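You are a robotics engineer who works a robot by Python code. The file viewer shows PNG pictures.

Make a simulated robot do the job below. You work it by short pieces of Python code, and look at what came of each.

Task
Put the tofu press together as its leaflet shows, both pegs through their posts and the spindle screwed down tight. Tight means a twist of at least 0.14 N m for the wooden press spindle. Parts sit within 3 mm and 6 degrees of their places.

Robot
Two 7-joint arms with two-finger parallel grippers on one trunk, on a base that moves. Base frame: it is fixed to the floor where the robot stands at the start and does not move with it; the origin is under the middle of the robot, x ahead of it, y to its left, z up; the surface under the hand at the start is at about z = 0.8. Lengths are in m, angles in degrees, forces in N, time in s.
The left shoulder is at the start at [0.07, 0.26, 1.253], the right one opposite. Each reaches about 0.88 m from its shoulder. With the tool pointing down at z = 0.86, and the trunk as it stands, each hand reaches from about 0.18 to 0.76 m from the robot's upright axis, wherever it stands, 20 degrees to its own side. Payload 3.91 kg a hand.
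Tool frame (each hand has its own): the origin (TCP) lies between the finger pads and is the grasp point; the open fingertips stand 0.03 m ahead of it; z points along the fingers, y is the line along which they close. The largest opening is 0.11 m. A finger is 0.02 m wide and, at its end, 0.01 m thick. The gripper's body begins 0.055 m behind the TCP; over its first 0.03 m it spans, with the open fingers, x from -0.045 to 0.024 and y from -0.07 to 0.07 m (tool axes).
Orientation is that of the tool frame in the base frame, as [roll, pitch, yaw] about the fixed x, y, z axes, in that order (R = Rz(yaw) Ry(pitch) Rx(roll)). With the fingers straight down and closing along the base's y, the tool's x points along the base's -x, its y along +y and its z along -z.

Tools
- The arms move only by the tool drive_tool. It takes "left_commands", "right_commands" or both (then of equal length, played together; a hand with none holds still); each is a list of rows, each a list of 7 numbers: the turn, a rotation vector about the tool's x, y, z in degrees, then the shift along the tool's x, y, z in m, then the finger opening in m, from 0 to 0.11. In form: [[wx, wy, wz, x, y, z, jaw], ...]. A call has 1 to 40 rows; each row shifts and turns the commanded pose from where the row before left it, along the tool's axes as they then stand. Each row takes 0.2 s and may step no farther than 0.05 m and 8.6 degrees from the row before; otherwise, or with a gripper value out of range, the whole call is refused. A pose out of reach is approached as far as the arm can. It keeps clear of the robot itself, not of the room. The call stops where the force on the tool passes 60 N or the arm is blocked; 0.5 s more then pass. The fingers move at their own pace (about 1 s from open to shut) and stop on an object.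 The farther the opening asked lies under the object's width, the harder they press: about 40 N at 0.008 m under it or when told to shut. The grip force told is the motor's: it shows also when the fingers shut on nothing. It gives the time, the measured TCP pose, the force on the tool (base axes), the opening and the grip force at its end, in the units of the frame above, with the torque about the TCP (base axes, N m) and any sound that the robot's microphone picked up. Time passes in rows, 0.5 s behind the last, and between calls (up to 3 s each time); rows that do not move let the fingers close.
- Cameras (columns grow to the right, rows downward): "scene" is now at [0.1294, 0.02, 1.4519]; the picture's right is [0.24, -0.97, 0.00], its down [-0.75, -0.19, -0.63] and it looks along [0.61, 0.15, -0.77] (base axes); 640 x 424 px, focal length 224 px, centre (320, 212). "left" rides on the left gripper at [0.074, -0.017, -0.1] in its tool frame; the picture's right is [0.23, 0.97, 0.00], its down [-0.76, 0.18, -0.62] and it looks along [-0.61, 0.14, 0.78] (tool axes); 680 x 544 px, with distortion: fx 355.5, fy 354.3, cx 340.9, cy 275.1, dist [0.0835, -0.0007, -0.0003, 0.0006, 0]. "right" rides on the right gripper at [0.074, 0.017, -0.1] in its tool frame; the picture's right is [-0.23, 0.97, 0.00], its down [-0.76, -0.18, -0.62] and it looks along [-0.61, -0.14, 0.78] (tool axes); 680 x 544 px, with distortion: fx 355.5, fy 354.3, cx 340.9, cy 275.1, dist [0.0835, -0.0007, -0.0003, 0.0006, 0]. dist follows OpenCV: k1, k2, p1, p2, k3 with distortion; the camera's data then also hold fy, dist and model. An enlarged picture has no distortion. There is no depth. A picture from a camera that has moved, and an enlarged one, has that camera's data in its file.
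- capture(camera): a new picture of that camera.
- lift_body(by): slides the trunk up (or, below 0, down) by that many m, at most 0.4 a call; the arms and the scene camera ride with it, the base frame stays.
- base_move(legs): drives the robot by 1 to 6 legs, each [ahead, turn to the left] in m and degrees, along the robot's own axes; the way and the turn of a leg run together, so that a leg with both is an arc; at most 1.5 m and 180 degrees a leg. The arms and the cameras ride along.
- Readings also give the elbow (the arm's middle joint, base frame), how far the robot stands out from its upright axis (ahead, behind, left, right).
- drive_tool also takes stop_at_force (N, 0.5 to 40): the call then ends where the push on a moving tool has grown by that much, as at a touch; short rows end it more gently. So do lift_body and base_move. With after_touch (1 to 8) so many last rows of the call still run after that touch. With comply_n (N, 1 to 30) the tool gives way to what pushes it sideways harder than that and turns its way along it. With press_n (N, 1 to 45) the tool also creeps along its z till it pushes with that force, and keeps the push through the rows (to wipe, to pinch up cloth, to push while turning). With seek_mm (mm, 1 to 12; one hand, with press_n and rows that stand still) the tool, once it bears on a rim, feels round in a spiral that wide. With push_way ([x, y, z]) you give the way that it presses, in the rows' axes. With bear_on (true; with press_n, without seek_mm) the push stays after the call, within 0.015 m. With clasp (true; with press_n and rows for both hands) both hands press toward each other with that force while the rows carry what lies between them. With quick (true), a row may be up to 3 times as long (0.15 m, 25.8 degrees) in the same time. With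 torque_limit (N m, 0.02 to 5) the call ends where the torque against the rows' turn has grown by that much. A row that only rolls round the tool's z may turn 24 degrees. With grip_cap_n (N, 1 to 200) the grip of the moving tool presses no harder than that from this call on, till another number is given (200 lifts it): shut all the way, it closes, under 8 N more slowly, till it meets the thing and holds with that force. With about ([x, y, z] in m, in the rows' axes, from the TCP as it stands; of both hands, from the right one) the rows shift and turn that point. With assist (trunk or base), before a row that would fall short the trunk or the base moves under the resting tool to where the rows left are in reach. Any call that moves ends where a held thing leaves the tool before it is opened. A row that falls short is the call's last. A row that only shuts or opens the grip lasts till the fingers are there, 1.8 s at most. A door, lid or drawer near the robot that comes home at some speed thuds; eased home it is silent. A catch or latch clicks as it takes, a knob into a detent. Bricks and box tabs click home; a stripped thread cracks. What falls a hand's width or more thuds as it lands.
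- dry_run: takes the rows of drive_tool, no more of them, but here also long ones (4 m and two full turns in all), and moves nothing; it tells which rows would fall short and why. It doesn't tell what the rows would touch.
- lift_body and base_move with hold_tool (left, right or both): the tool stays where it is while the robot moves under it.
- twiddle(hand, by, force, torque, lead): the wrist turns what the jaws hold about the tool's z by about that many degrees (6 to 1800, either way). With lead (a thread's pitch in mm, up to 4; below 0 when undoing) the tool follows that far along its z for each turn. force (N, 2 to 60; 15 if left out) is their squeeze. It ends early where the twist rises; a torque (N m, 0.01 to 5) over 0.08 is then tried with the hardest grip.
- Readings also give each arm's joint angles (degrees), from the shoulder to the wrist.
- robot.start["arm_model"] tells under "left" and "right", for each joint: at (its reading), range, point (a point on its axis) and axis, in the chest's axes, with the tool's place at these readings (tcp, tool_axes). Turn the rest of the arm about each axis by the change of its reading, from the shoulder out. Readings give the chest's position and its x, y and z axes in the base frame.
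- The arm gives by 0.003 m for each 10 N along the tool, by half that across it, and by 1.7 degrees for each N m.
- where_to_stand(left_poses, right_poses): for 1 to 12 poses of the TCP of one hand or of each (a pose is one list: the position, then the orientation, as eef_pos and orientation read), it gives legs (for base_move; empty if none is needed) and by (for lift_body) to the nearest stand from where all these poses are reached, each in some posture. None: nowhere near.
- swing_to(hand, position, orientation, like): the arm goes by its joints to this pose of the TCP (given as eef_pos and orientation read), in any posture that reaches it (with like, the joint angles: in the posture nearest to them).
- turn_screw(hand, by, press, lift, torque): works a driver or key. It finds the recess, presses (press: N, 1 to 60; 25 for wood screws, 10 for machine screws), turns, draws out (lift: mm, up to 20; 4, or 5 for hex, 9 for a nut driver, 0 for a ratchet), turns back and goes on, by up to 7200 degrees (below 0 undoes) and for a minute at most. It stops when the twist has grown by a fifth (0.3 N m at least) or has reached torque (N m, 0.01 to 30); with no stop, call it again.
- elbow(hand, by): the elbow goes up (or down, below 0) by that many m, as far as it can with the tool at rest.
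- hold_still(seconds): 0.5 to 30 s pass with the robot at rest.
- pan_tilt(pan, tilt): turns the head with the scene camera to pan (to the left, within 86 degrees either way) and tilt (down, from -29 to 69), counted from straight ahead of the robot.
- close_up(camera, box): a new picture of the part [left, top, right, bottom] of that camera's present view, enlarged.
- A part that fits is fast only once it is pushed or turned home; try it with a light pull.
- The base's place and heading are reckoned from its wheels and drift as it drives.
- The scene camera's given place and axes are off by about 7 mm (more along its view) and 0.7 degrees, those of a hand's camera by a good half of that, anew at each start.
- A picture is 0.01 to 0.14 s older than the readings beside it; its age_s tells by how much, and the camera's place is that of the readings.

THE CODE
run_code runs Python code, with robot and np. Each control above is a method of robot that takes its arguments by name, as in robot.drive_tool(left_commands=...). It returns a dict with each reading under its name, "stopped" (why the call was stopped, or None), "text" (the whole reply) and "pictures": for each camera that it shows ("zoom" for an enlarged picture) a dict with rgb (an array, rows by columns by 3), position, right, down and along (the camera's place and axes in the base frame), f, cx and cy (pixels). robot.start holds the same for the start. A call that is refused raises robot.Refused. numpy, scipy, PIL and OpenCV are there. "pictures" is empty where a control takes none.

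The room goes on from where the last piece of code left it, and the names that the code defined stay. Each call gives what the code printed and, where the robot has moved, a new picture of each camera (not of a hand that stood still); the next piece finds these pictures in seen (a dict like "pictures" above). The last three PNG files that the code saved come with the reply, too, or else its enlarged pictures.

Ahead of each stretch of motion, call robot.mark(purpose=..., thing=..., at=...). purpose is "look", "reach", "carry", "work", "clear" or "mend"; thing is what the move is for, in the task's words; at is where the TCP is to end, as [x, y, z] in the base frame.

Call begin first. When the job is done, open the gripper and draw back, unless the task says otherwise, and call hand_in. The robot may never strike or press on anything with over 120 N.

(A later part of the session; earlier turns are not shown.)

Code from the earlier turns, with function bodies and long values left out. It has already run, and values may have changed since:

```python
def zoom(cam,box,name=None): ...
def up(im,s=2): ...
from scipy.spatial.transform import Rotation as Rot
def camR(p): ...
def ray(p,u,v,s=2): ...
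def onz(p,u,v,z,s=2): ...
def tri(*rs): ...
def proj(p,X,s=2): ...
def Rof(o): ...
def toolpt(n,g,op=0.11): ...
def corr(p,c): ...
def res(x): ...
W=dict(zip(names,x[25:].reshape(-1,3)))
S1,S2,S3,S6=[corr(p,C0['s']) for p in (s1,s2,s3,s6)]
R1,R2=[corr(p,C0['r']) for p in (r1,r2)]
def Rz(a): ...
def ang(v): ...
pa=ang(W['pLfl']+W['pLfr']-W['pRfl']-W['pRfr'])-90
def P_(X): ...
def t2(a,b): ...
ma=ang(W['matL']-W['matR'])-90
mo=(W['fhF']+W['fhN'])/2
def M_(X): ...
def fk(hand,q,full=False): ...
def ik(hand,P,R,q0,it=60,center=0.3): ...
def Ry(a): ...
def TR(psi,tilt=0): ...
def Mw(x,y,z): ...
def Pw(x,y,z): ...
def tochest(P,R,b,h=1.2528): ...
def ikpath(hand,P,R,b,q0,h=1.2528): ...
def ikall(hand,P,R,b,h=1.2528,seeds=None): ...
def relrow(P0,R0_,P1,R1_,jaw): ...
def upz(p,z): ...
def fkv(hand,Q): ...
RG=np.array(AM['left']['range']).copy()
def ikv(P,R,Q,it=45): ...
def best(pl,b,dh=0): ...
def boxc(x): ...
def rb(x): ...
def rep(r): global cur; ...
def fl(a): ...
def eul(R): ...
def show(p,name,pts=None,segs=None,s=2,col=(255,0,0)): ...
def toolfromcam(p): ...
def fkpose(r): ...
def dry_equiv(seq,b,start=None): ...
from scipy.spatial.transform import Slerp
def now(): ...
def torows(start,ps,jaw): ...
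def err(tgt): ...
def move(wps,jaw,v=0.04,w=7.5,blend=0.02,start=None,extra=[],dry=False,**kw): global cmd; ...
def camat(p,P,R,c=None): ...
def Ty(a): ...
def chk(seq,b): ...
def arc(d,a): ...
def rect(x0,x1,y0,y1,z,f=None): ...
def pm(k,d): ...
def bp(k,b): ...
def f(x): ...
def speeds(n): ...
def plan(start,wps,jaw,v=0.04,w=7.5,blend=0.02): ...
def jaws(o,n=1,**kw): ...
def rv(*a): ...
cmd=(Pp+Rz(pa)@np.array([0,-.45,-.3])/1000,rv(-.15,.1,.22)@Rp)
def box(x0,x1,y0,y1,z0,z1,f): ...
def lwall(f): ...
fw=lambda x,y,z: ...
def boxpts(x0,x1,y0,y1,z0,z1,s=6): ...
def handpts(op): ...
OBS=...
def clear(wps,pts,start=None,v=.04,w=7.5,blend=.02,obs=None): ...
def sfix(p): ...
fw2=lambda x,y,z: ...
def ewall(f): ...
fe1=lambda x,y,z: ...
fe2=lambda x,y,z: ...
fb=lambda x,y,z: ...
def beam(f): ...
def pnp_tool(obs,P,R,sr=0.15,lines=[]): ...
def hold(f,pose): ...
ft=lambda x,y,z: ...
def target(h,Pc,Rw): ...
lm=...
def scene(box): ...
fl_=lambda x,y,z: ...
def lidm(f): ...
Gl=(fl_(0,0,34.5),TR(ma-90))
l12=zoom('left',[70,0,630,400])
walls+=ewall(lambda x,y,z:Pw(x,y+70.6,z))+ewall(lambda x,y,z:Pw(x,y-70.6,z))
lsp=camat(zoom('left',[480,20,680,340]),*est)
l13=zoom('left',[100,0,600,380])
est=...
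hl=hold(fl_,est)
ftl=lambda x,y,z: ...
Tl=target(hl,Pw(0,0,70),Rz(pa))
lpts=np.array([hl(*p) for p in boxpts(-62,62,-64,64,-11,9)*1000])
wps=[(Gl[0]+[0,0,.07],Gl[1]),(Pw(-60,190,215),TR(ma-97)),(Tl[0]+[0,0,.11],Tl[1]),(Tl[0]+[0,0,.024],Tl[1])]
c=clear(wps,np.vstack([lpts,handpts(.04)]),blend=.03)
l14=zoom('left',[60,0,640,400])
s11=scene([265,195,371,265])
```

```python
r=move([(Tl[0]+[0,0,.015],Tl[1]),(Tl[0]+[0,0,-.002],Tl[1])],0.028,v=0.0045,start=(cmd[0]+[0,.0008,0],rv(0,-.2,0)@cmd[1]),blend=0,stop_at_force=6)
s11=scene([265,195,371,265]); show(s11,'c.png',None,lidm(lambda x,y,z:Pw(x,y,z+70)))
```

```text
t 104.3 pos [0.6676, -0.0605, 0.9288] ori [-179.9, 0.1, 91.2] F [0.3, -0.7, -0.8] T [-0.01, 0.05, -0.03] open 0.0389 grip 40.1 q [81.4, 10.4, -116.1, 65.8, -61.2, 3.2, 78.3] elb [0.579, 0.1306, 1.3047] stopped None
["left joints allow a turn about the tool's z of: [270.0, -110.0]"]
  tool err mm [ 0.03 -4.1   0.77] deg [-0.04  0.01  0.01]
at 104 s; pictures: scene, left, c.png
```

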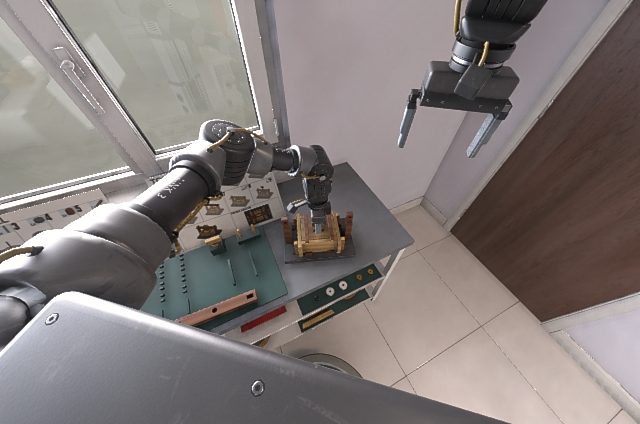

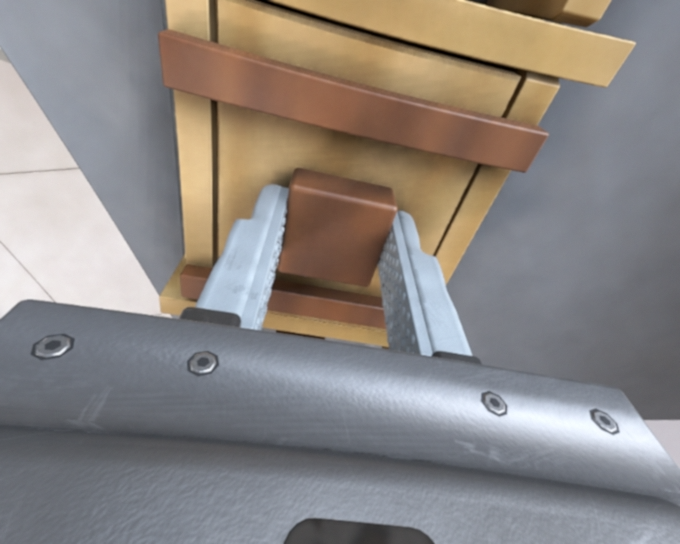

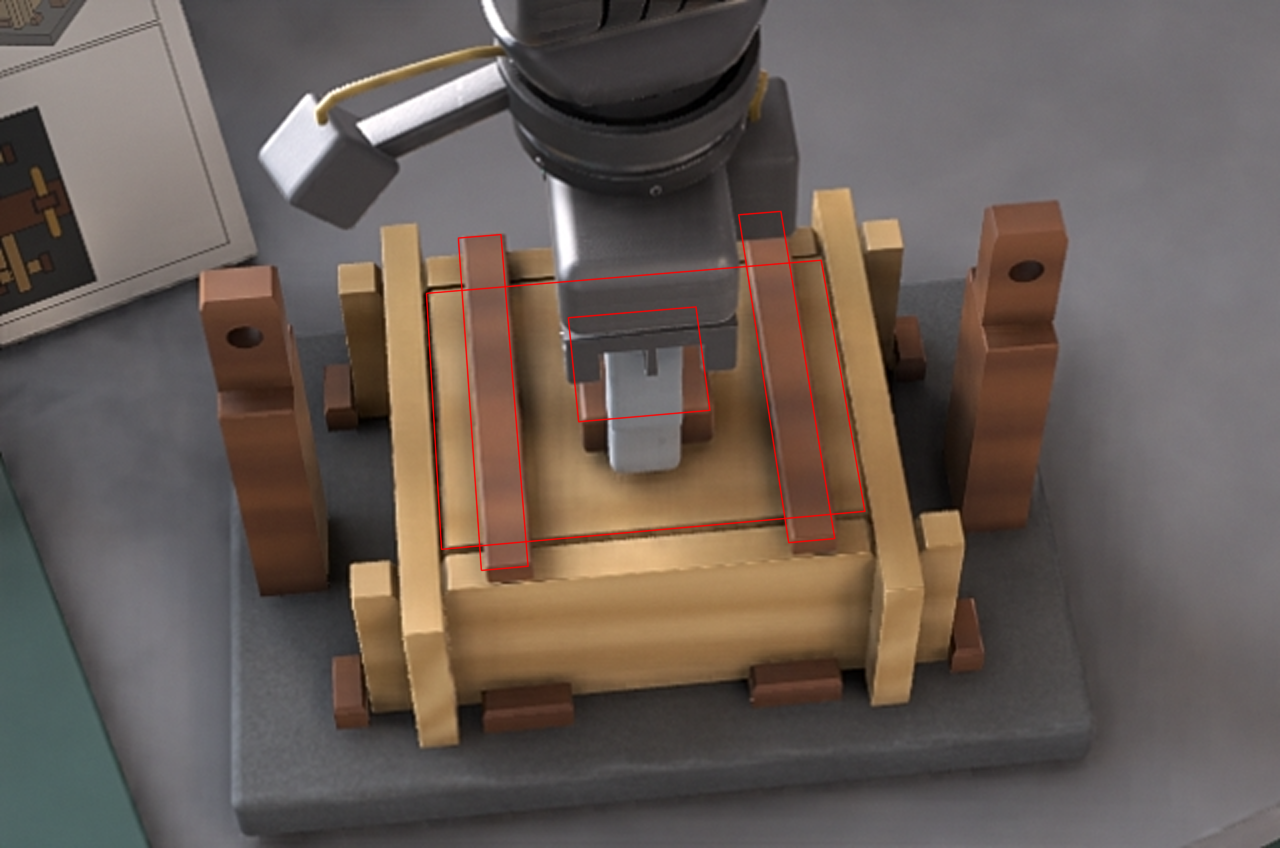

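```python
OBS.update(lid=(-62,62,-64,64,60,79.5),knob=(-20,20,-20,20,70,89))
Gb=(fb(0,0,34),TR(ma-2.39-90))
cmd=(cmd[0]+[0,-.0008,0],cmd[1])
wps=[(cmd[0]+[0,0,.045],cmd[1]),(Pw(-75,50,185),TR(pa-87)),(Gb[0]+[0,-.01,.12],Gb[1]),(Gb[0]+[0,0,.035],Gb[1])]
c=clear(wps,handpts(.054),blend=.03);print(c)
robot.mark(purpose='clear',thing='lid',at=fl(cmd[0]+[0,0,.045]))
jaws(0.054)
robot.mark(purpose='reach',thing='beam',at=fl(Gb[0]))
if c['tenL']>14: move(wps,0.054,blend=.03,v=.04)
l12=zoom('left',[70,0,630,400]); show(camat(l12,*cmd),'a.png',[fb(0,0,20)]+lm,beam(fb))
s11=scene([265,195,371,265]); show(s11,'c.png',None,lidm(lambda x,y,z:Pw(x,y,z+70)))
```

```text
{'postL': 62.4, 'postR': 93.2, 'tenL': 47.7, 'tenR': 65.4, 'wallN': 13.9, 'wallF': 14.0, 'endR': 55.6, 'endL': 54.1, 'lid': 0.0, 'knob': 6.9, 'leaflet': 217.0}
t 104.9 pos [0.665, -0.0592, 0.9269] ori [-179.9, 0.0, 91.2] F [-0.7, -0.3, -0.1] T [0.0, 0.02, 0.03] open 0.0541 grip 0.1 q [81.2, 10.3, -116.1, 65.7, -61.1, 3.1, 78.3] elb [0.5809, 0.1309, 1.3042] stopped None
["left joints allow a turn about the tool's z of: [270.0, -110.0]"]
t 109.0 pos [0.4225, 0.2925, 0.8794] ori [-179.9, 0.0, 108.2] F [-1.7, 0.3, 0.7] T [-0.01, 0.01, 0.01] open 0.0541 grip 0.1 q [63.0, 68.2, -121.9, 124.8, -42.4, -37.6, 79.9] elb [0.4615, 0.4923, 1.2833] stopped None
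["left joints allow a turn about the tool's z of: [250.0, -90.0]"]
  tool err mm [ 0.34 -1.6   2.85] deg [-0.1   0.09  0.31]
at 109 s; pictures: scene, left, a.png, c.png
```

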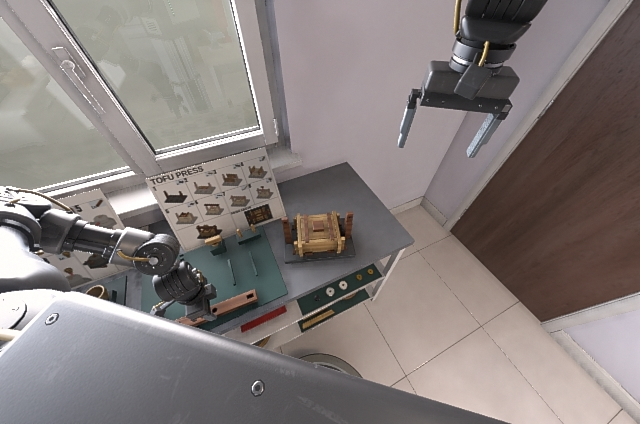

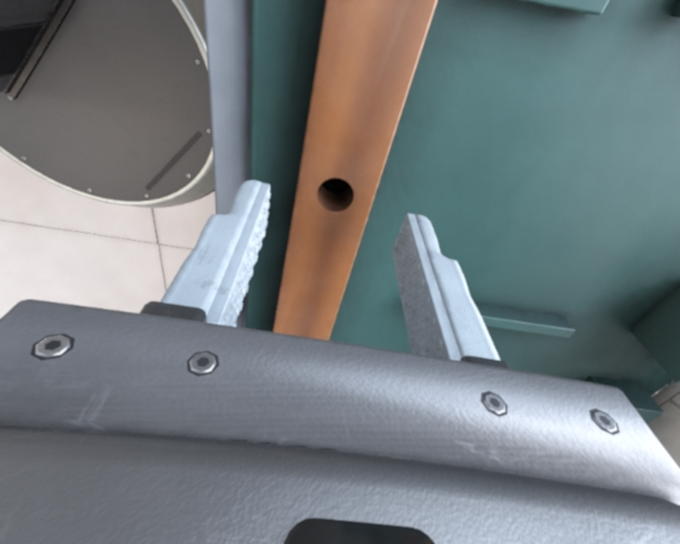

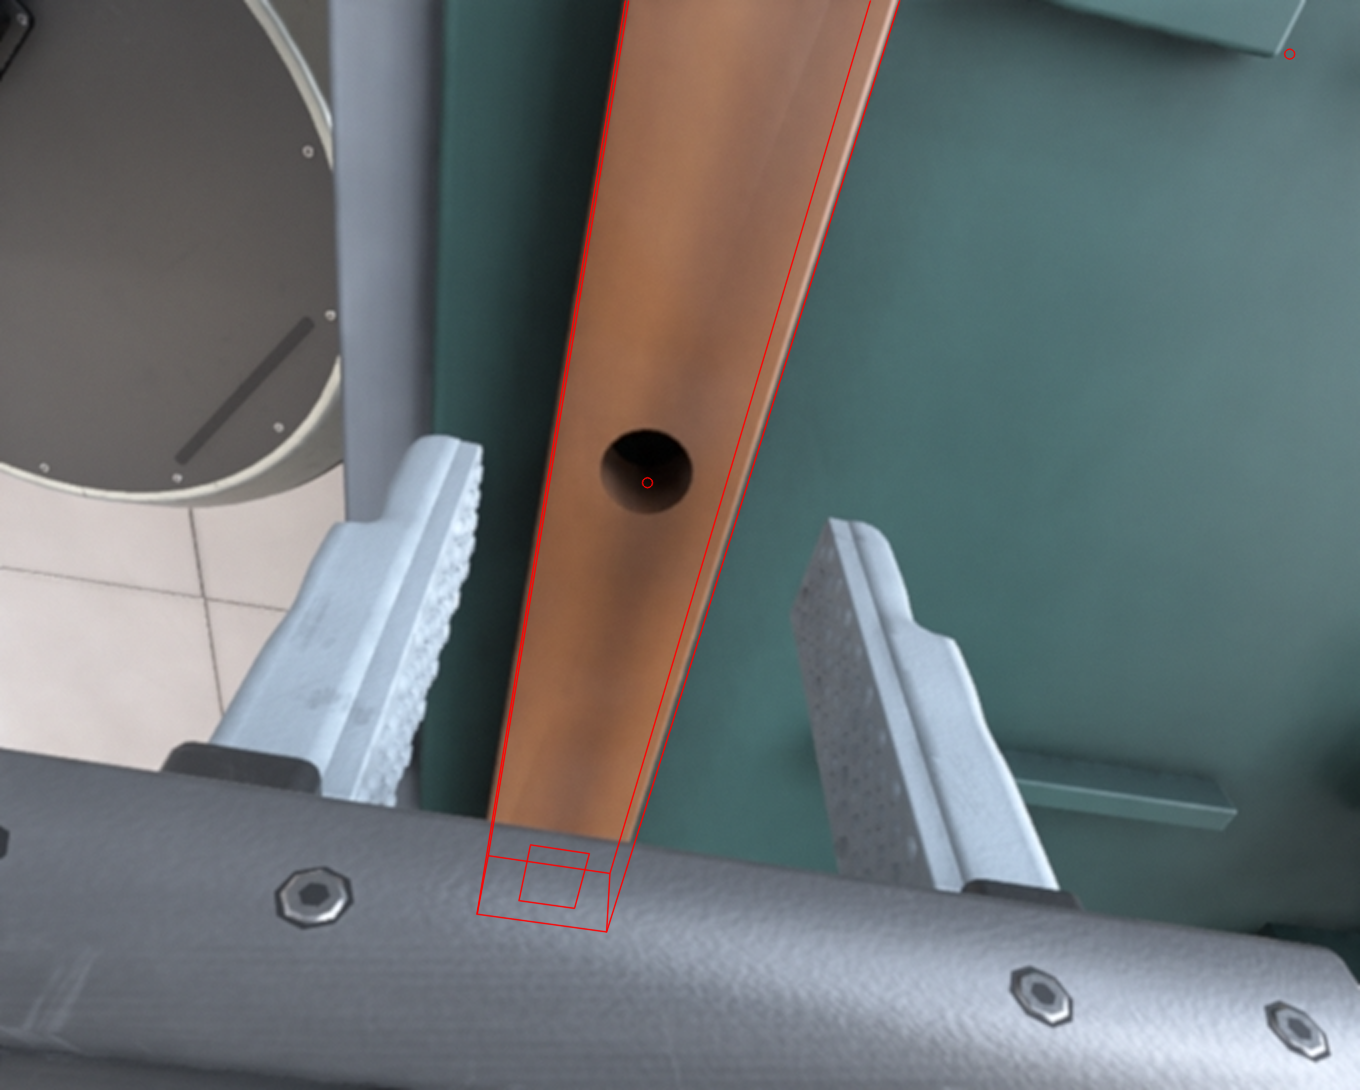

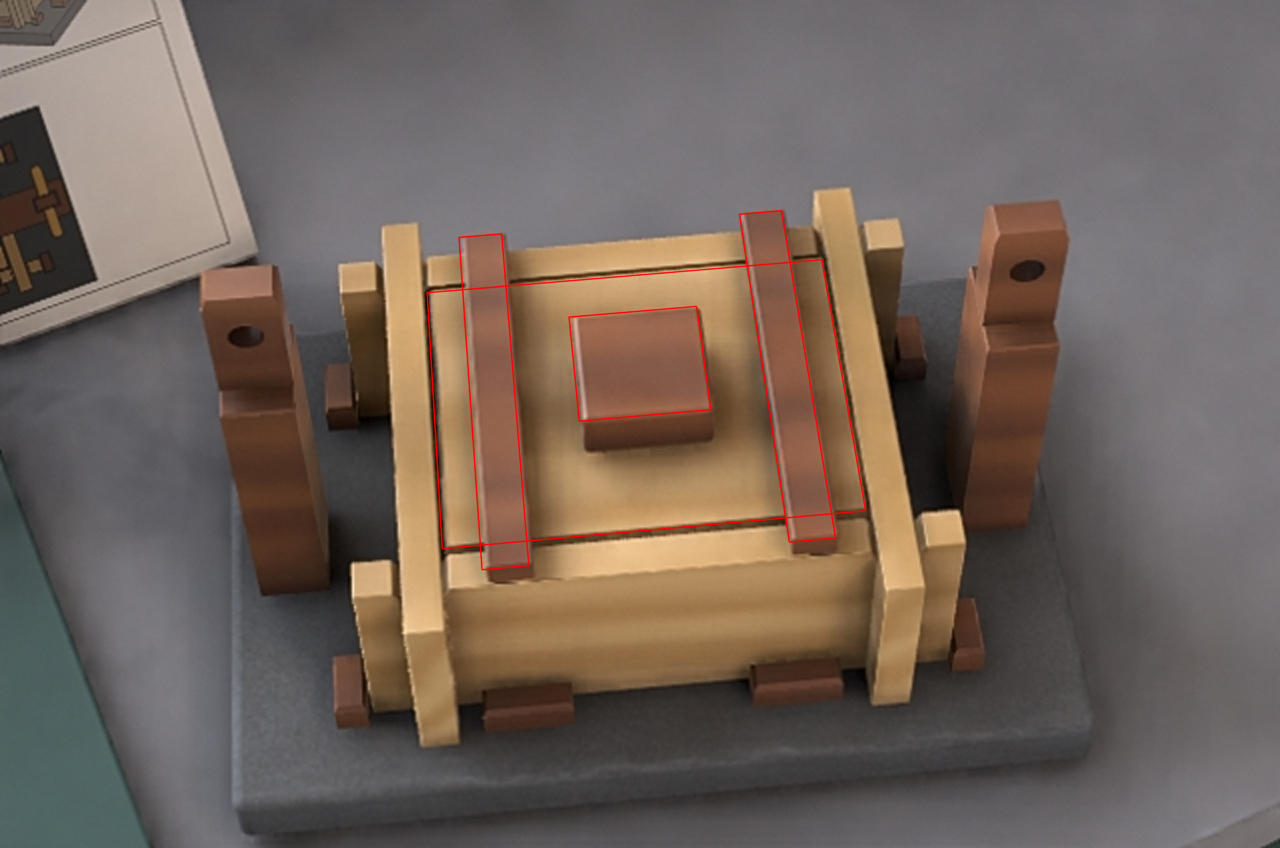

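```python
r=move([Gb],0.054,v=0.012)
jaws(0.025,2)
l13=zoom('left',[130,0,570,360]); show(camat(l13,*cmd),'a.png',[fb(0,0,20)],beam(fb))
```

```text
t 110.9 pos [0.4232, 0.2933, 0.8417] ori [-179.9, 0.0, 108.2] F [0.0, -0.3, 0.2] T [-0.04, -0.01, -0.02] open 0.0541 grip 0.1 q [57.4, 65.3, -121.5, 118.2, -35.5, -37.0, 74.9] elb [0.4616, 0.4814, 1.2637] stopped None
["left joints allow a turn about the tool's z of: [250.0, -100.0]"]
  tool err mm [ 1.47 -2.17  0.42] deg [-0.11  0.    0.11]
t 111.6 pos [0.4233, 0.2936, 0.8415] ori [-179.8, 0.0, 108.2] F [-0.8, 0.1, 1.5] T [0.23, 0.1, 0.09] open 0.0359 grip 39.7 q [57.4, 65.3, -121.5, 118.2, -35.4, -37.0, 74.9] elb [0.4616, 0.4814, 1.2637] stopped None
["left joints allow a turn about the tool's z of: [250.0, -100.0]"]
at 112 s; pictures: scene, left, a.png
```

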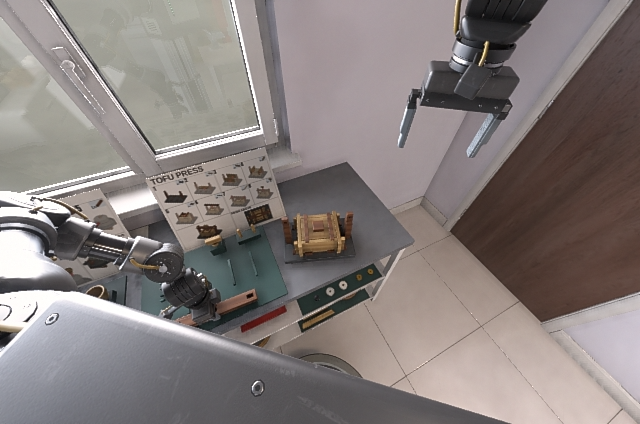

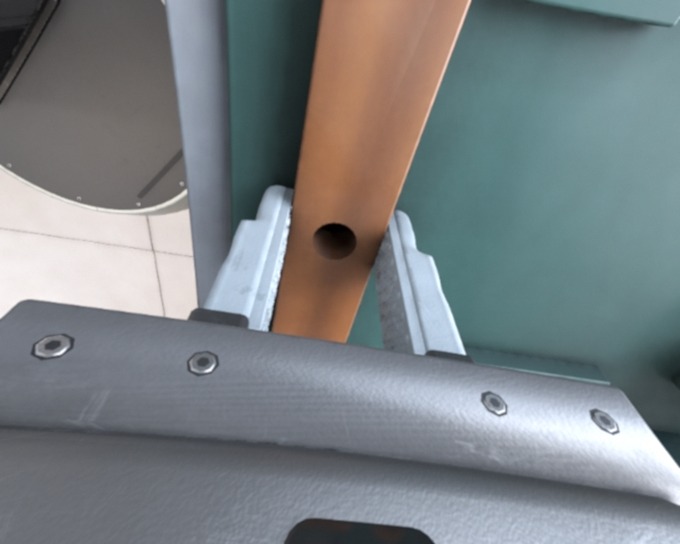

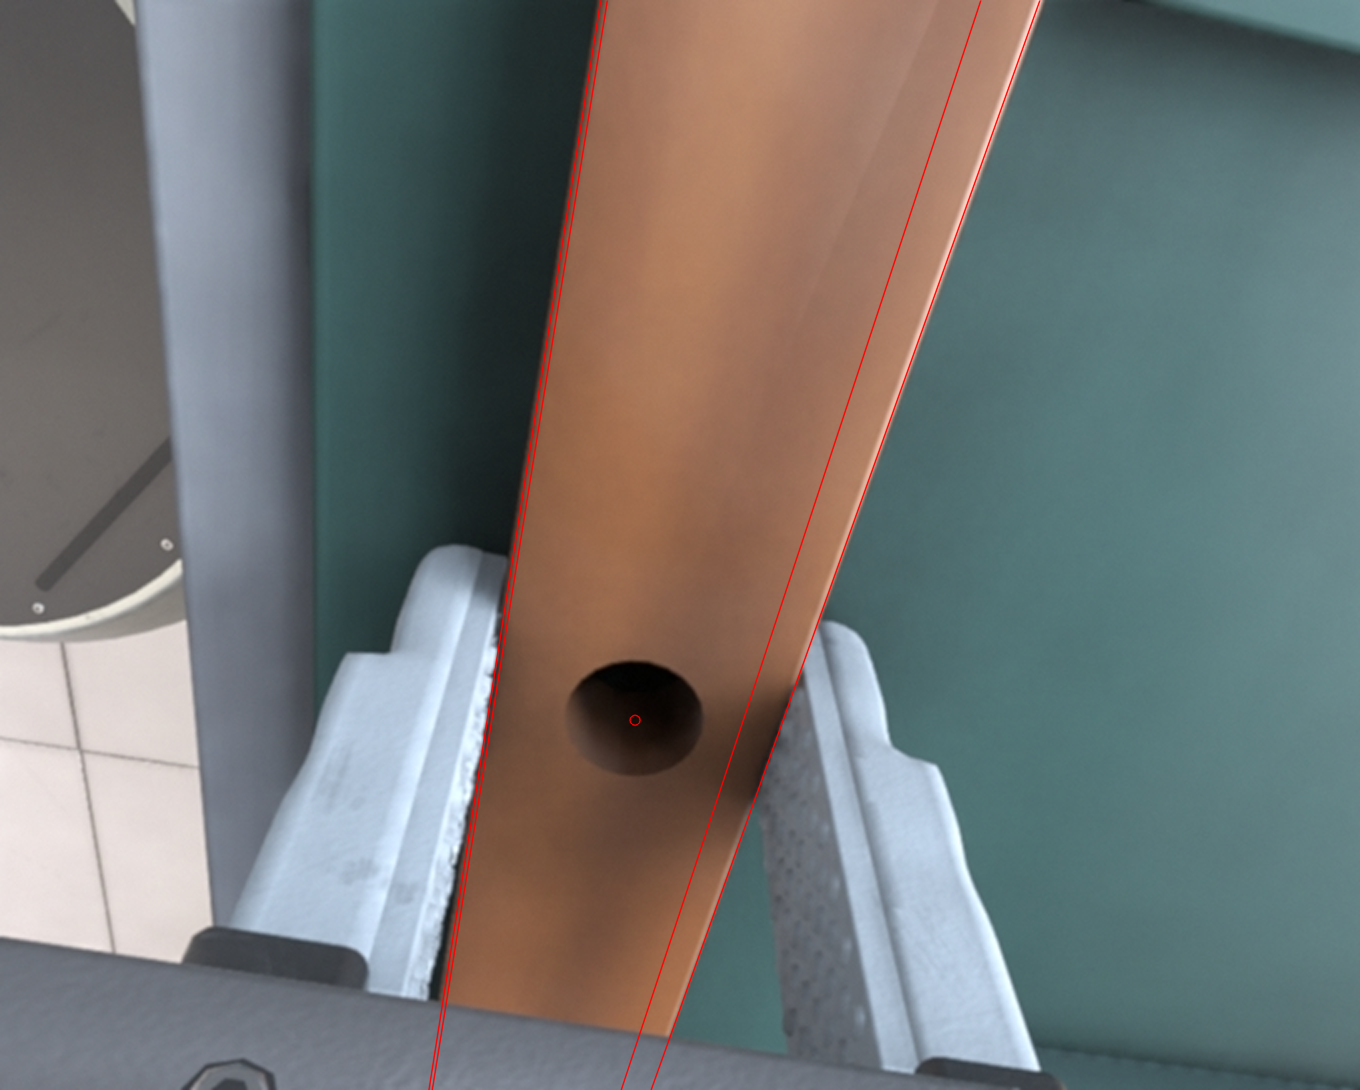

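```python
hb=hold(fb,cmd);ftb=lambda x,y,z: cmd[0]+cmd[1]@hb(x,y,z)
Tb=(Pw(0,0,103+34),TR(pa-90))
bpts=np.array([hb(*p) for p in boxpts(-134,134,-18,18,0,20)*1000])
wps=[(Gb[0]+[0,0,.06],Gb[1]),(Pw(-120,160,205),TR(pa-83)),(Tb[0]+[-.003,0.003,.08],Tb[1]),(Tb[0]+[0,0,.051],Tb[1])]
c=clear(wps,np.vstack([bpts,handpts(.036)]),blend=.025);print(c)
robot.mark(purpose='carry',thing='beam onto the posts',at=fl(Tb[0]))
if min(c.values())>7: move(wps,0.025,blend=.025,v=.035)
tens=[]
for s_ in (1,-1): tens+=rect(-5.7,5.7,s_*104.1,s_*123.5,145)+rect(-15.7,15.7,s_*102.8,s_*124.5,103)
lidP=lidm(lambda x,y,z:Pw(x,y-.4,z+70))
l14=zoom('left',[60,0,640,400]); show(camat(l14,*cmd),'a.png',[ftb(0,0,20)],lidP+rect(-75.8,75.8,64.8,76.4,70)+rect(-75.8,75.8,-64.8,-76.4,70)+beam(ftb))
s11=scene([265,185,371,255]); show(s11,'c.png',None,tens+beam(ftb))
```

```text
{'postL': 51.0, 'postR': 51.0, 'tenL': 8.0, 'tenR': 8.0, 'wallN': 80.4, 'wallF': 89.8, 'endR': 84.0, 'endL': 74.1, 'lid': 74.5, 'knob': 65.0, 'leaflet': 184.7}
t 116.4 pos [0.6664, -0.0589, 1.0136] ori [-179.9, -0.1, 91.0] F [0.3, -0.5, -1.0] T [0.04, -0.02, 0.01] open 0.0356 grip 39.5 q [90.4, 13.4, -113.2, 76.0, -67.6, 5.9, 83.6] elb [0.5879, 0.1468, 1.3646] stopped None
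["left joints allow a turn about the tool's z of: [270.0, -90.0]"]
  tool err mm [-0.19 -1.24 -1.43] deg [ 0.08  0.1  -0.27]
at 116 s; pictures: scene, left, a.png, c.png
```

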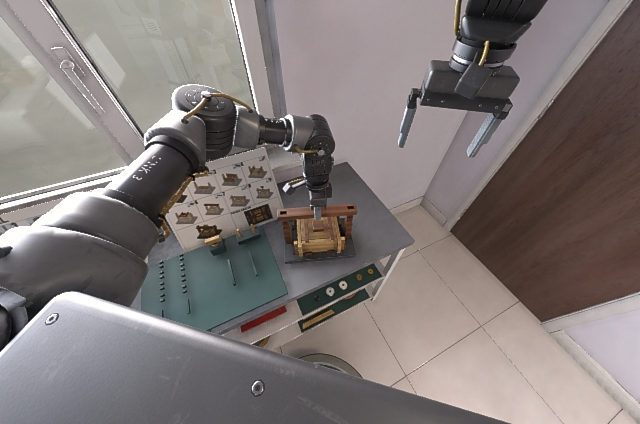

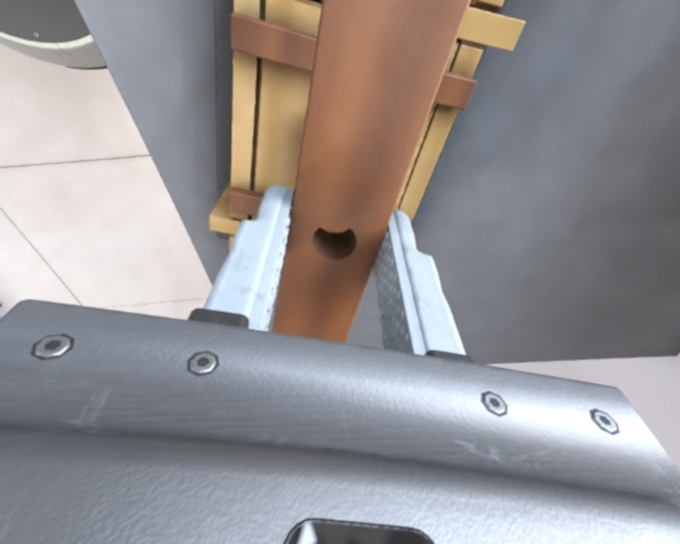

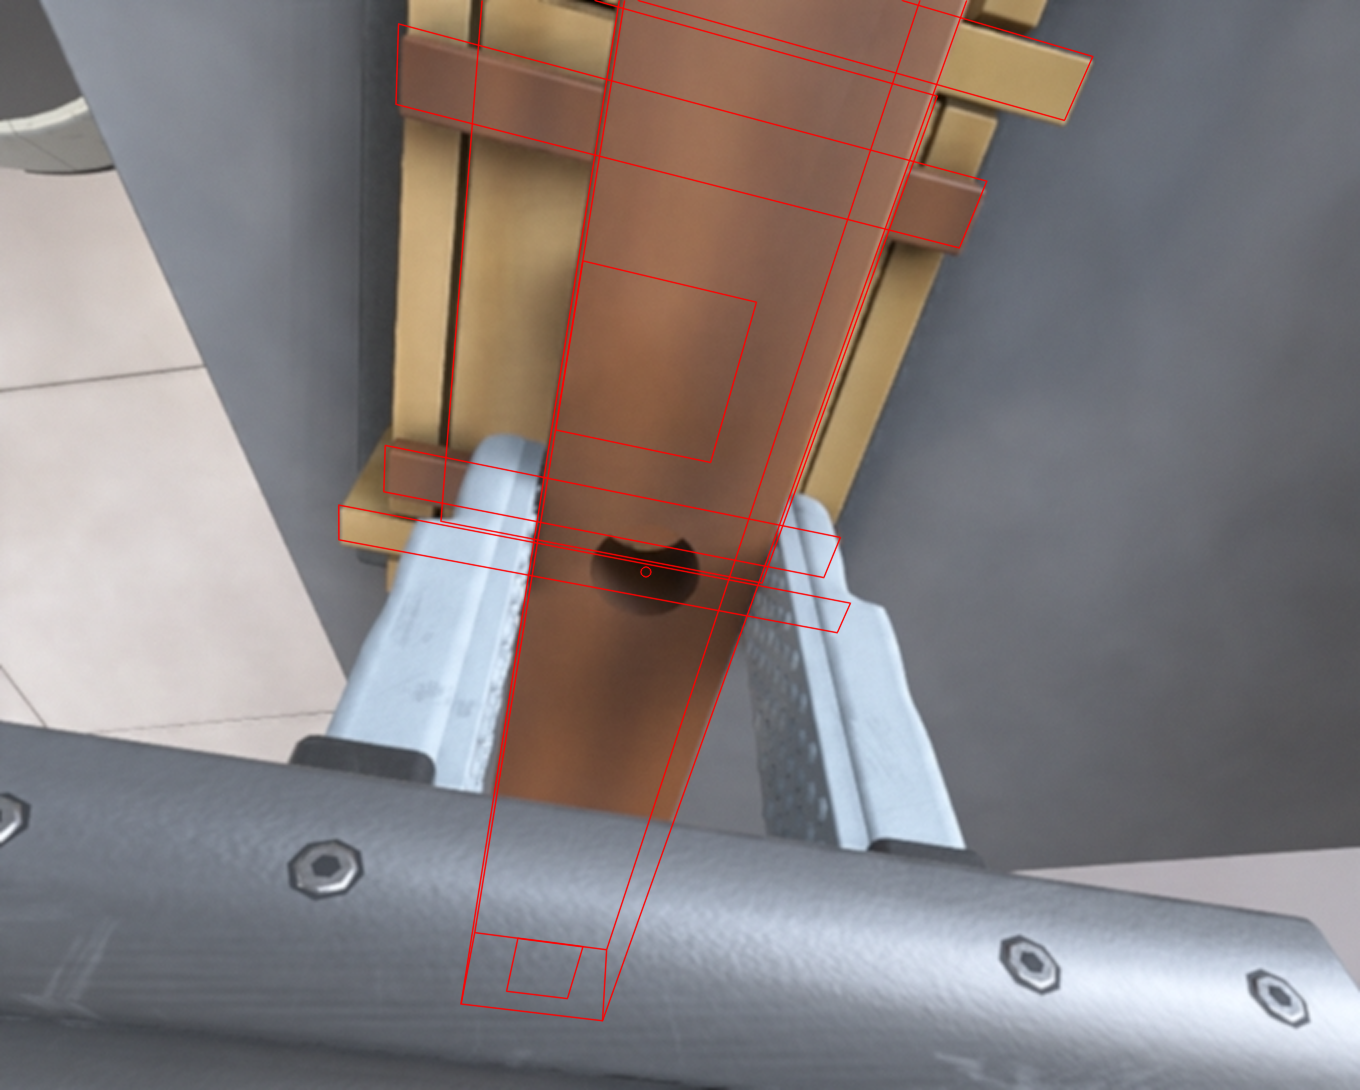

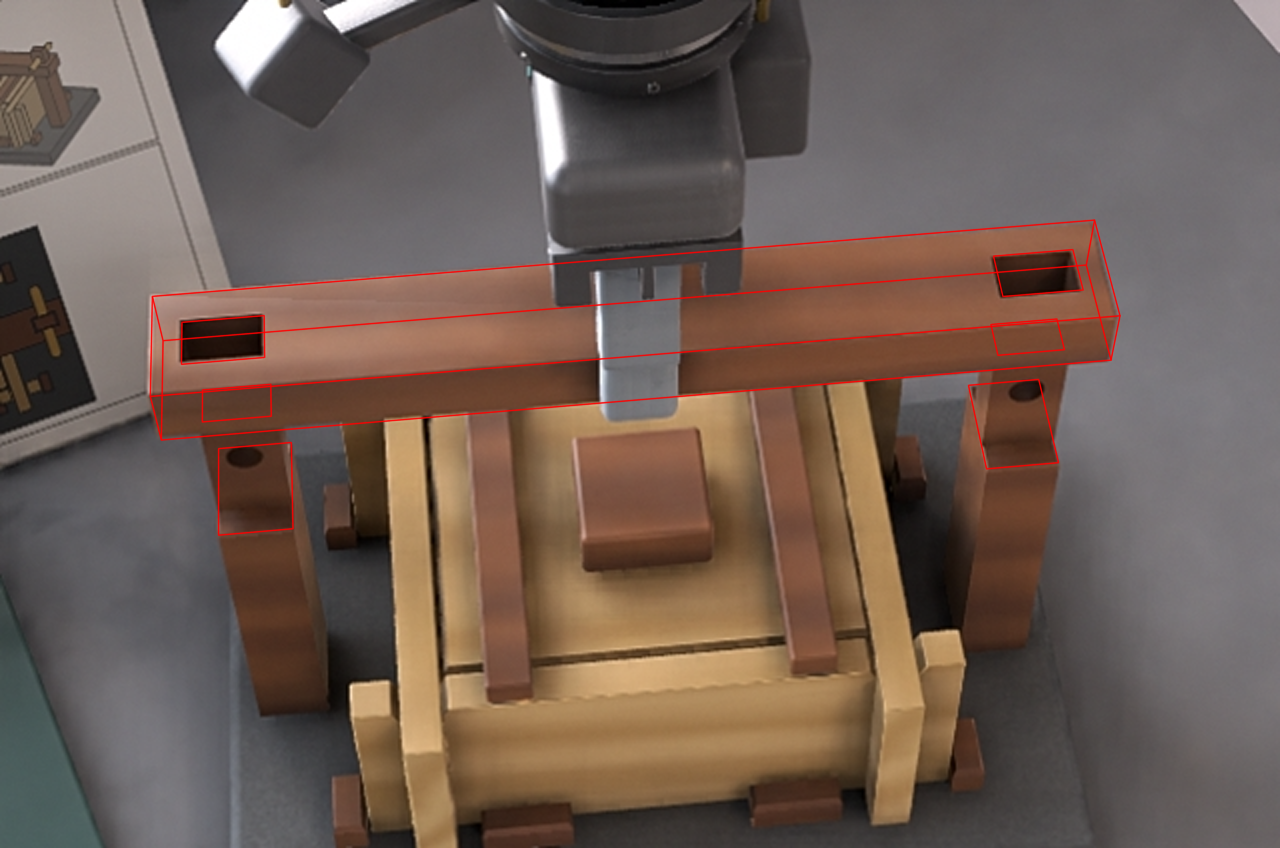

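```python
r=move([(Tb[0]+[0,0,-.002],Tb[1])],0.025,v=0.004,stop_at_force=6)
s11=scene([265,185,371,255]); show(s11,'c.png',None,beam(lambda x,y,z:Pw(y,x,z+103)))
```

```text
t 120.7 pos [0.6654, -0.0603, 0.9621] ori [-179.9, 0.0, 91.0] F [0.4, 0.3, -0.1] T [-0.21, 0.0, 0.0] open 0.0356 grip 40.2 q [84.9, 11.7, -114.7, 70.5, -64.1, 3.7, 80.6] elb [0.5862, 0.1367, 1.3268] stopped stopped in row 17 (left hand): the force on the tool changed by as much as was asked; the commanded pose now lies on the row's line, as far along as the tool got
["left joints allow a turn about the tool's z of: [270.0, -100.0]", "stopped in row 17 (left hand): the force on the tool changed by as much as was asked; the commanded pose now lies on the row's line, as far along as the tool got"]
  tool err mm [-0.76 -1.37  1.61] deg [-0.01  0.03 -0.18]
at 121 s; pictures: scene, left, c.png
```

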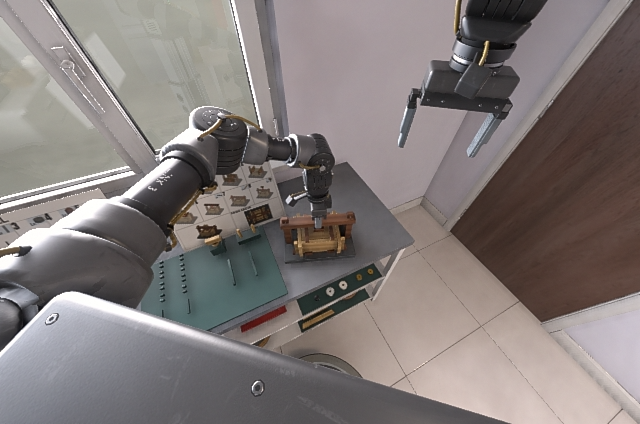

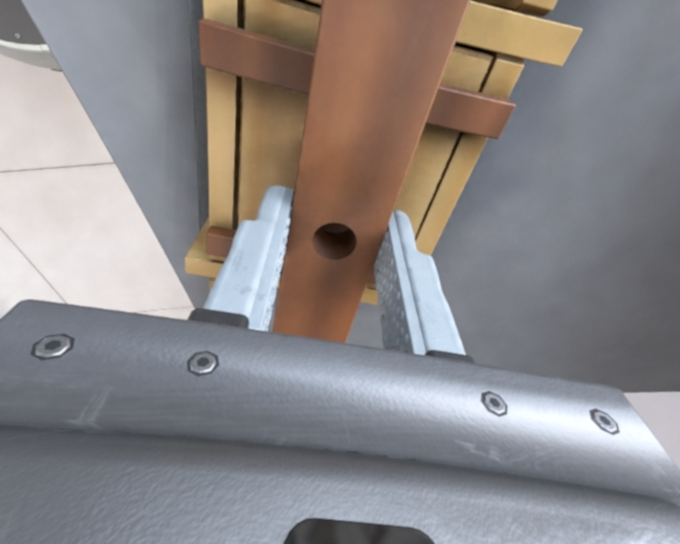

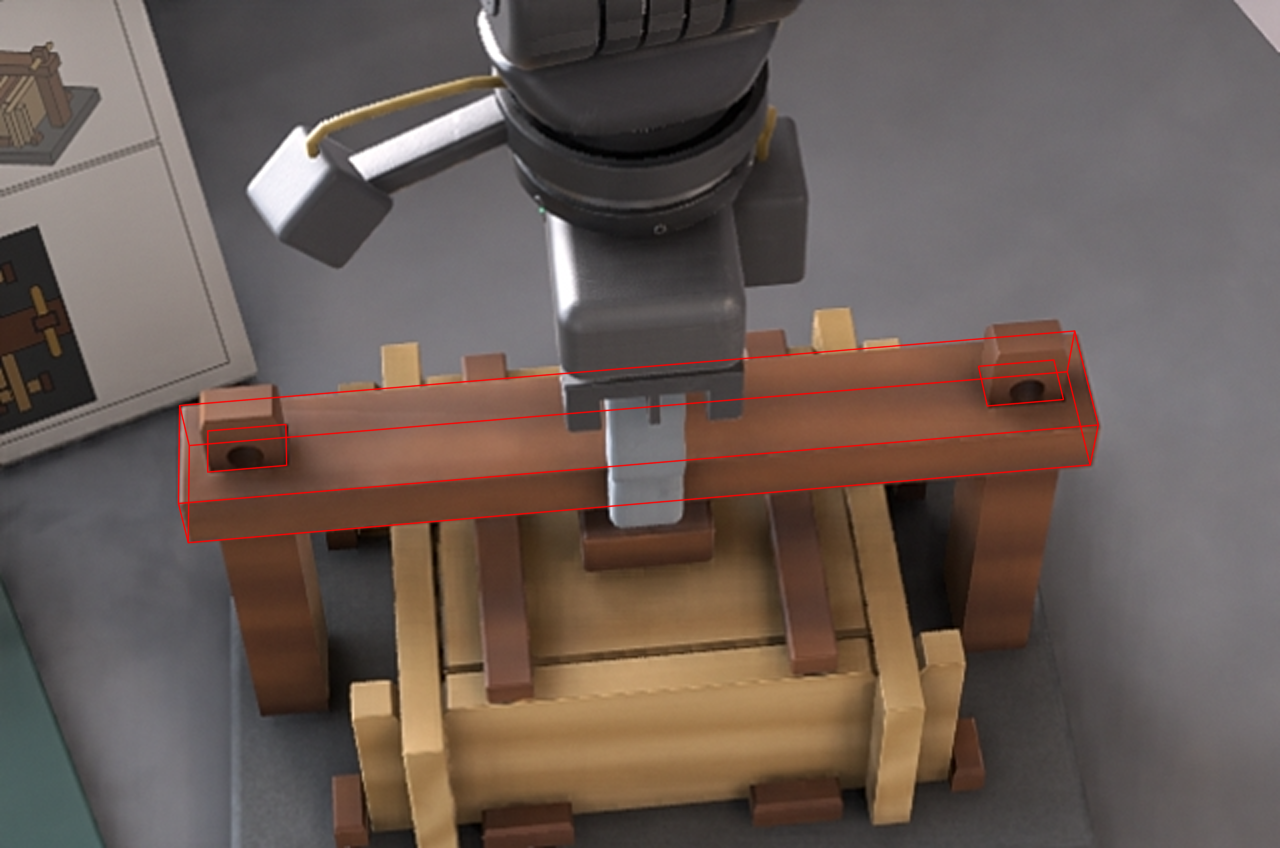

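```python
cmd=(Tb[0]+[0,0,-.0008],Tb[1])
B=(0.0656,-0.0100,-19.3);DH=0.121
RG[1,1]=110
OBS.update(beam=(-18,18,-134,134,103,123))
def Rx(a): return Rot.from_euler('x',a,degrees=True).as_matrix()
def pegE(al,L=15):
    a=np.array([np.sin(np.radians(al)),0,np.cos(np.radians(al))]); return np.array([.008,0,.028])-a*(L-2.8)/1000,a
def pick(al,psi,top):
    E,a=pegE(al);R=TR(psi,al);return top-R@E,R
def ins(al,roll,y,xe):
    E,a=pegE(al);R=Rz(pa)@Rx(roll)@TR(-180,al-90);return Pw(xe,y,128.5)-R@E,R
print(pick(50,0,W['pegL'])[1]@pegE(50)[1],ins(50,-30,0,0)[1]@pegE(50)[1],ins(50,-30,0,0)[1][:,2])
seeds=np.array([[80,20,-115,90,-50,-20,q7] for q7 in (120,0,-120)])
for al in (45,55,65):
    ps=[-70,-55,-40,-25,-10,5];Q,m=best([pick(al,p,W['pegL']) for p in ps],B,DH)
    for p,q,mm in zip(ps,Q,m): print(al,'pick',p,np.round(q),round(mm))
    rs=[0,-20,-40,-60]
    for y in (114,-114):
        Q,m=best([ins(al,r_,y,-85) for r_ in rs],B,DH)
        for p,q,mm in zip(rs,Q,m): print(al,'ins',y,p,np.round(q),round(mm))
```

```text
[ 0.  0. -1.] [ 0.9998  0.0185 -0.    ] [ 0.6498 -0.371  -0.6634]
45 pick -70 [ 52.  66. -99.  78.  -8.  22.  56.] 44
45 pick -55 [ 49.  69. -99.  87.  -0.   6.  67.] 41
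45 pick -40 [ 46.  69. -98.  94.   5. -11.  76.] 41
45 pick -25 [ 45.  68. -98.  99.   9. -28.  84.] 42
45 pick -10 [ 45.  65. -99. 103.  10. -44.  94.] 41
45 pick 5 [ 35.  60. -82. 104.   4. -60. 101.] 40
45 ins 114 0 [ 22.  34. -53. 124. -39. -99. -66.] 16
45 ins 114 -20 [  71.   36. -119.  126.  -52.  -84.   13.] 18
45 ins 114 -40 [ 25.  50. -87. 124.  48. -50. -96.] 20
45 ins 114 -60 [ 20.  53. -86. 118.  47. -28. -77.] 26
45 ins -114 0 [  41.    4.  -70.   92.  -29. -102.  -66.] 13
45 ins -114 -20 [ 48.  12. -82. 100. -32. -88. -37.] 27
45 ins -114 -40 [  52.   16. -110.  102.   49.  -72.  -77.] 35
45 ins -114 -60 [ 24.  18. -77. 100.  44. -41. -90.] 40
55 pick -70 [ 46.  65. -99.  72.   7.  32.  59.] 45
55 pick -55 [ 42.  68. -98.  83.  15.  14.  67.] 42
55 pick -40 [ 39.  68. -98.  91.  22.  -5.  72.] 42
55 pick -25 [ 36.  66. -98.  97.  28. -24.  76.] 44
55 pick -10 [ 36.  62. -98. 100.  35. -42.  78.] 44
55 pick 5 [ 27.  56. -85. 101.  42. -58.  71.] 42
55 ins 114 0 [  90.    8. -139.  123.  -77.  -50.   54.] 7
55 ins 114 -20 [ 59.  47. -97. 127. -44. -69. -14.] 17
55 ins 114 -40 [  45.   57. -102.  125.   24.  -49.  -64.] 19
55 ins 114 -60 [  36.   59. -101.  118.   37.  -23.  -62.] 26
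55 ins -114 0 [  87.  -14. -125.   84.  -75.  -30.   35.] 9
55 ins -114 -20 [  79.    1. -115.   97.  -66.  -53.   32.] 18
55 ins -114 -40 [  61.   22. -105.  106.   -4.  -65.  -30.] 38
55 ins -114 -60 [ 43.  26. -98. 103.  34. -44. -61.] 41
65 pick -70 [ 38.  61. -97.  63.  24.  42.  66.] 49
65 pick -55 [ 34.  64. -96.  75.  30.  21.  70.] 46
65 pick -40 [ 30.  65. -95.  84.  37.   1.  71.] 45
65 pick -25 [ 21.  62. -84.  92.  40. -16.  67.] 44
65 pick -10 [ 17.  57. -78.  95.  48. -33.  62.] 36
65 pick 5 [  8.  46. -62.  96.  57. -43.  47.] 27
65 ins 114 0 [  91.   20. -130.  121.  -68.  -41.   32.] 16
65 ins 114 -20 [  69.   48. -102.  125.  -48.  -53.   -7.] 19
65 ins 114 -40 [ 45.  61. -88. 123.  -7. -39. -46.] 21
65 ins 114 -60 [  43.   63. -102.  116.   23.  -15.  -51.] 28
65 ins -114 0 [  88.  -10. -122.   84.  -69.  -21.   26.] 13
65 ins -114 -20 [  80.    7. -111.   98.  -58.  -43.   19.] 26
65 ins -114 -40 [ 52.  26. -84. 105. -26. -54. -30.] 39
65 ins -114 -60 [  52.   30. -102.  103.   18.  -36.  -44.] 41
at 121 s; pictures: none, as the robot has not moved
```

```python
def pegE(al,L=15):
    a=np.array([np.sin(np.radians(al)),0,np.cos(np.radians(al))]); return np.array([.01,0,.0265])-a*(L-3.5*a[2])/1000,a
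AL=55;PS=-45;RO=-35
Gp1=pick(AL,PS,W['pegL']);Gp2=pick(AL,PS,W['pegR'])
def mid(a,b,t=.5,d=(0,0,0)): return (a[0]+(b[0]-a[0])*t+d,Slerp([0,1],Rot.from_matrix([a[1],b[1]]))(t).as_matrix())
def sh(p,d): return (p[0]+d,p[1])
def dseq(seq):
    P,R=cmd;rows=[]
    for p,r in seq: rows.append(fl(relrow(P,R,p,r,.03)));P,R=p,r
    return robot.dry_run(left_commands=rows)['text']
IR0,IR1=ins(AL,RO,-113.8,-100),ins(AL,RO,-113.8,-35);IL0,IL1=ins(AL,RO,113.8,-100),ins(AL,RO,113.8,-35)
print(dseq([sh(cmd,[0,0,.07]),sh(Gp1,[0,0,.13]),Gp1,sh(Gp1,[0,0,.07]),sh(mid(Gp1,IL0,.7),[-.05,0,.08]),IR0,IR1,IR0,sh(mid(Gp1,IL0,.7),[-.05,0,.08]),sh(Gp2,[0,0,.07]),Gp2,sh(Gp2,[0,0,.07]),IL0,IL1,IL0]))
def matobs(x0,x1,y0,y1,z0,z1): return (x0,x1,y0,y1,z0,z1)
MOBS={'spindle':(105,126,-68,-13,0,80),'pegL':(110,121,-139,-128,0,72),'pegR':(110,121,-193,-182,0,72),'block':(98,134,-203,-118,0,30),'mat':(-200,154,-230,233,-5,0)}
def clearM(wps,pts,start=None,v=.04,w=7.5,blend=.02):
    s=start or cmd;out={}
    for P,R in plan(s,wps,0,v/4,w/4,blend):
        X=((P+pts@R.T)-mo)@Rz(ma)*1000
        for n,b in MOBS.items():
            lo,hi=np.array(b[0::2]),np.array(b[1::2]);d=np.linalg.norm(np.maximum(0,np.maximum(lo-X,X-hi)),axis=1).min();out[n]=round(min(out.get(n,1e9),float(d)),1)
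    return out
def speeds(n):
    up_=np.minimum(1,np.arange(1,n+1)*0.36); tail=np.array([.04,.16,.38,.68]+[1]*400)[:n][::-1]
    return np.minimum(up_,tail)
H1=sh(Gp1,[0,0,.03])
wps=[sh(cmd,[0,0,.06]),mid(sh(cmd,[0,0,.09]),sh(Gp1,[0,0,.16]),.5),mid(sh(cmd,[0,0,.09]),sh(Gp1,[0,0,.11]),.92),H1]
print(clear(wps,handpts(.052),blend=.03),clearM(wps,handpts(.03),blend=.03))
print(clear([Gp1],handpts(.03),start=H1),clearM([Gp1],handpts(.03),start=H1))
print(clear([Gp2],handpts(.03),start=sh(Gp2,[0,0,.03])),clearM([Gp2],handpts(.03),start=sh(Gp2,[0,0,.03])))
print(M_(tri(ray(S2,673,167),ray(R2,960,763))[0]),M_(tri(ray(S2,621,215),ray(R2,1024,655))[0]))
show(lsp,'a.png')
```

```text
every row is in reach
{'postL': 78.2, 'postR': 93.8, 'tenL': 37.2, 'tenR': 85.5, 'wallN': 42.1, 'wallF': 42.1, 'endR': 67.5, 'endL': 67.5, 'lid': 30.3, 'knob': 21.6, 'beam': 8.0, 'leaflet': 52.5} {'spindle': 39.8, 'pegL': 16.9, 'pegR': 40.4, 'block': 57.0, 'mat': 76.7}
{'postL': 149.7, 'postR': 377.6, 'tenL': 151.9, 'tenR': 378.4, 'wallN': 197.9, 'wallF': 185.2, 'endR': 339.1, 'endL': 197.9, 'lid': 210.5, 'knob': 254.5, 'beam': 142.1, 'leaflet': 46.2} {'spindle': 14.2, 'pegL': 7.7, 'pegR': 27.3, 'block': 27.0, 'mat': 46.7}
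{'postL': 102.3, 'postR': 327.7, 'tenL': 106.9, 'tenR': 329.2, 'wallN': 161.5, 'wallF': 132.8, 'endR': 288.2, 'endL': 147.0, 'lid': 159.6, 'knob': 204.9, 'beam': 95.2, 'leaflet': 46.1} {'spindle': 28.9, 'pegL': 13.4, 'pegR': 7.7, 'block': 26.8, 'mat': 46.5}
[ 116.9 -132.8   22.6] [  97.1 -115.3   23.1]
at 121 s; pictures: scene, a.png
```

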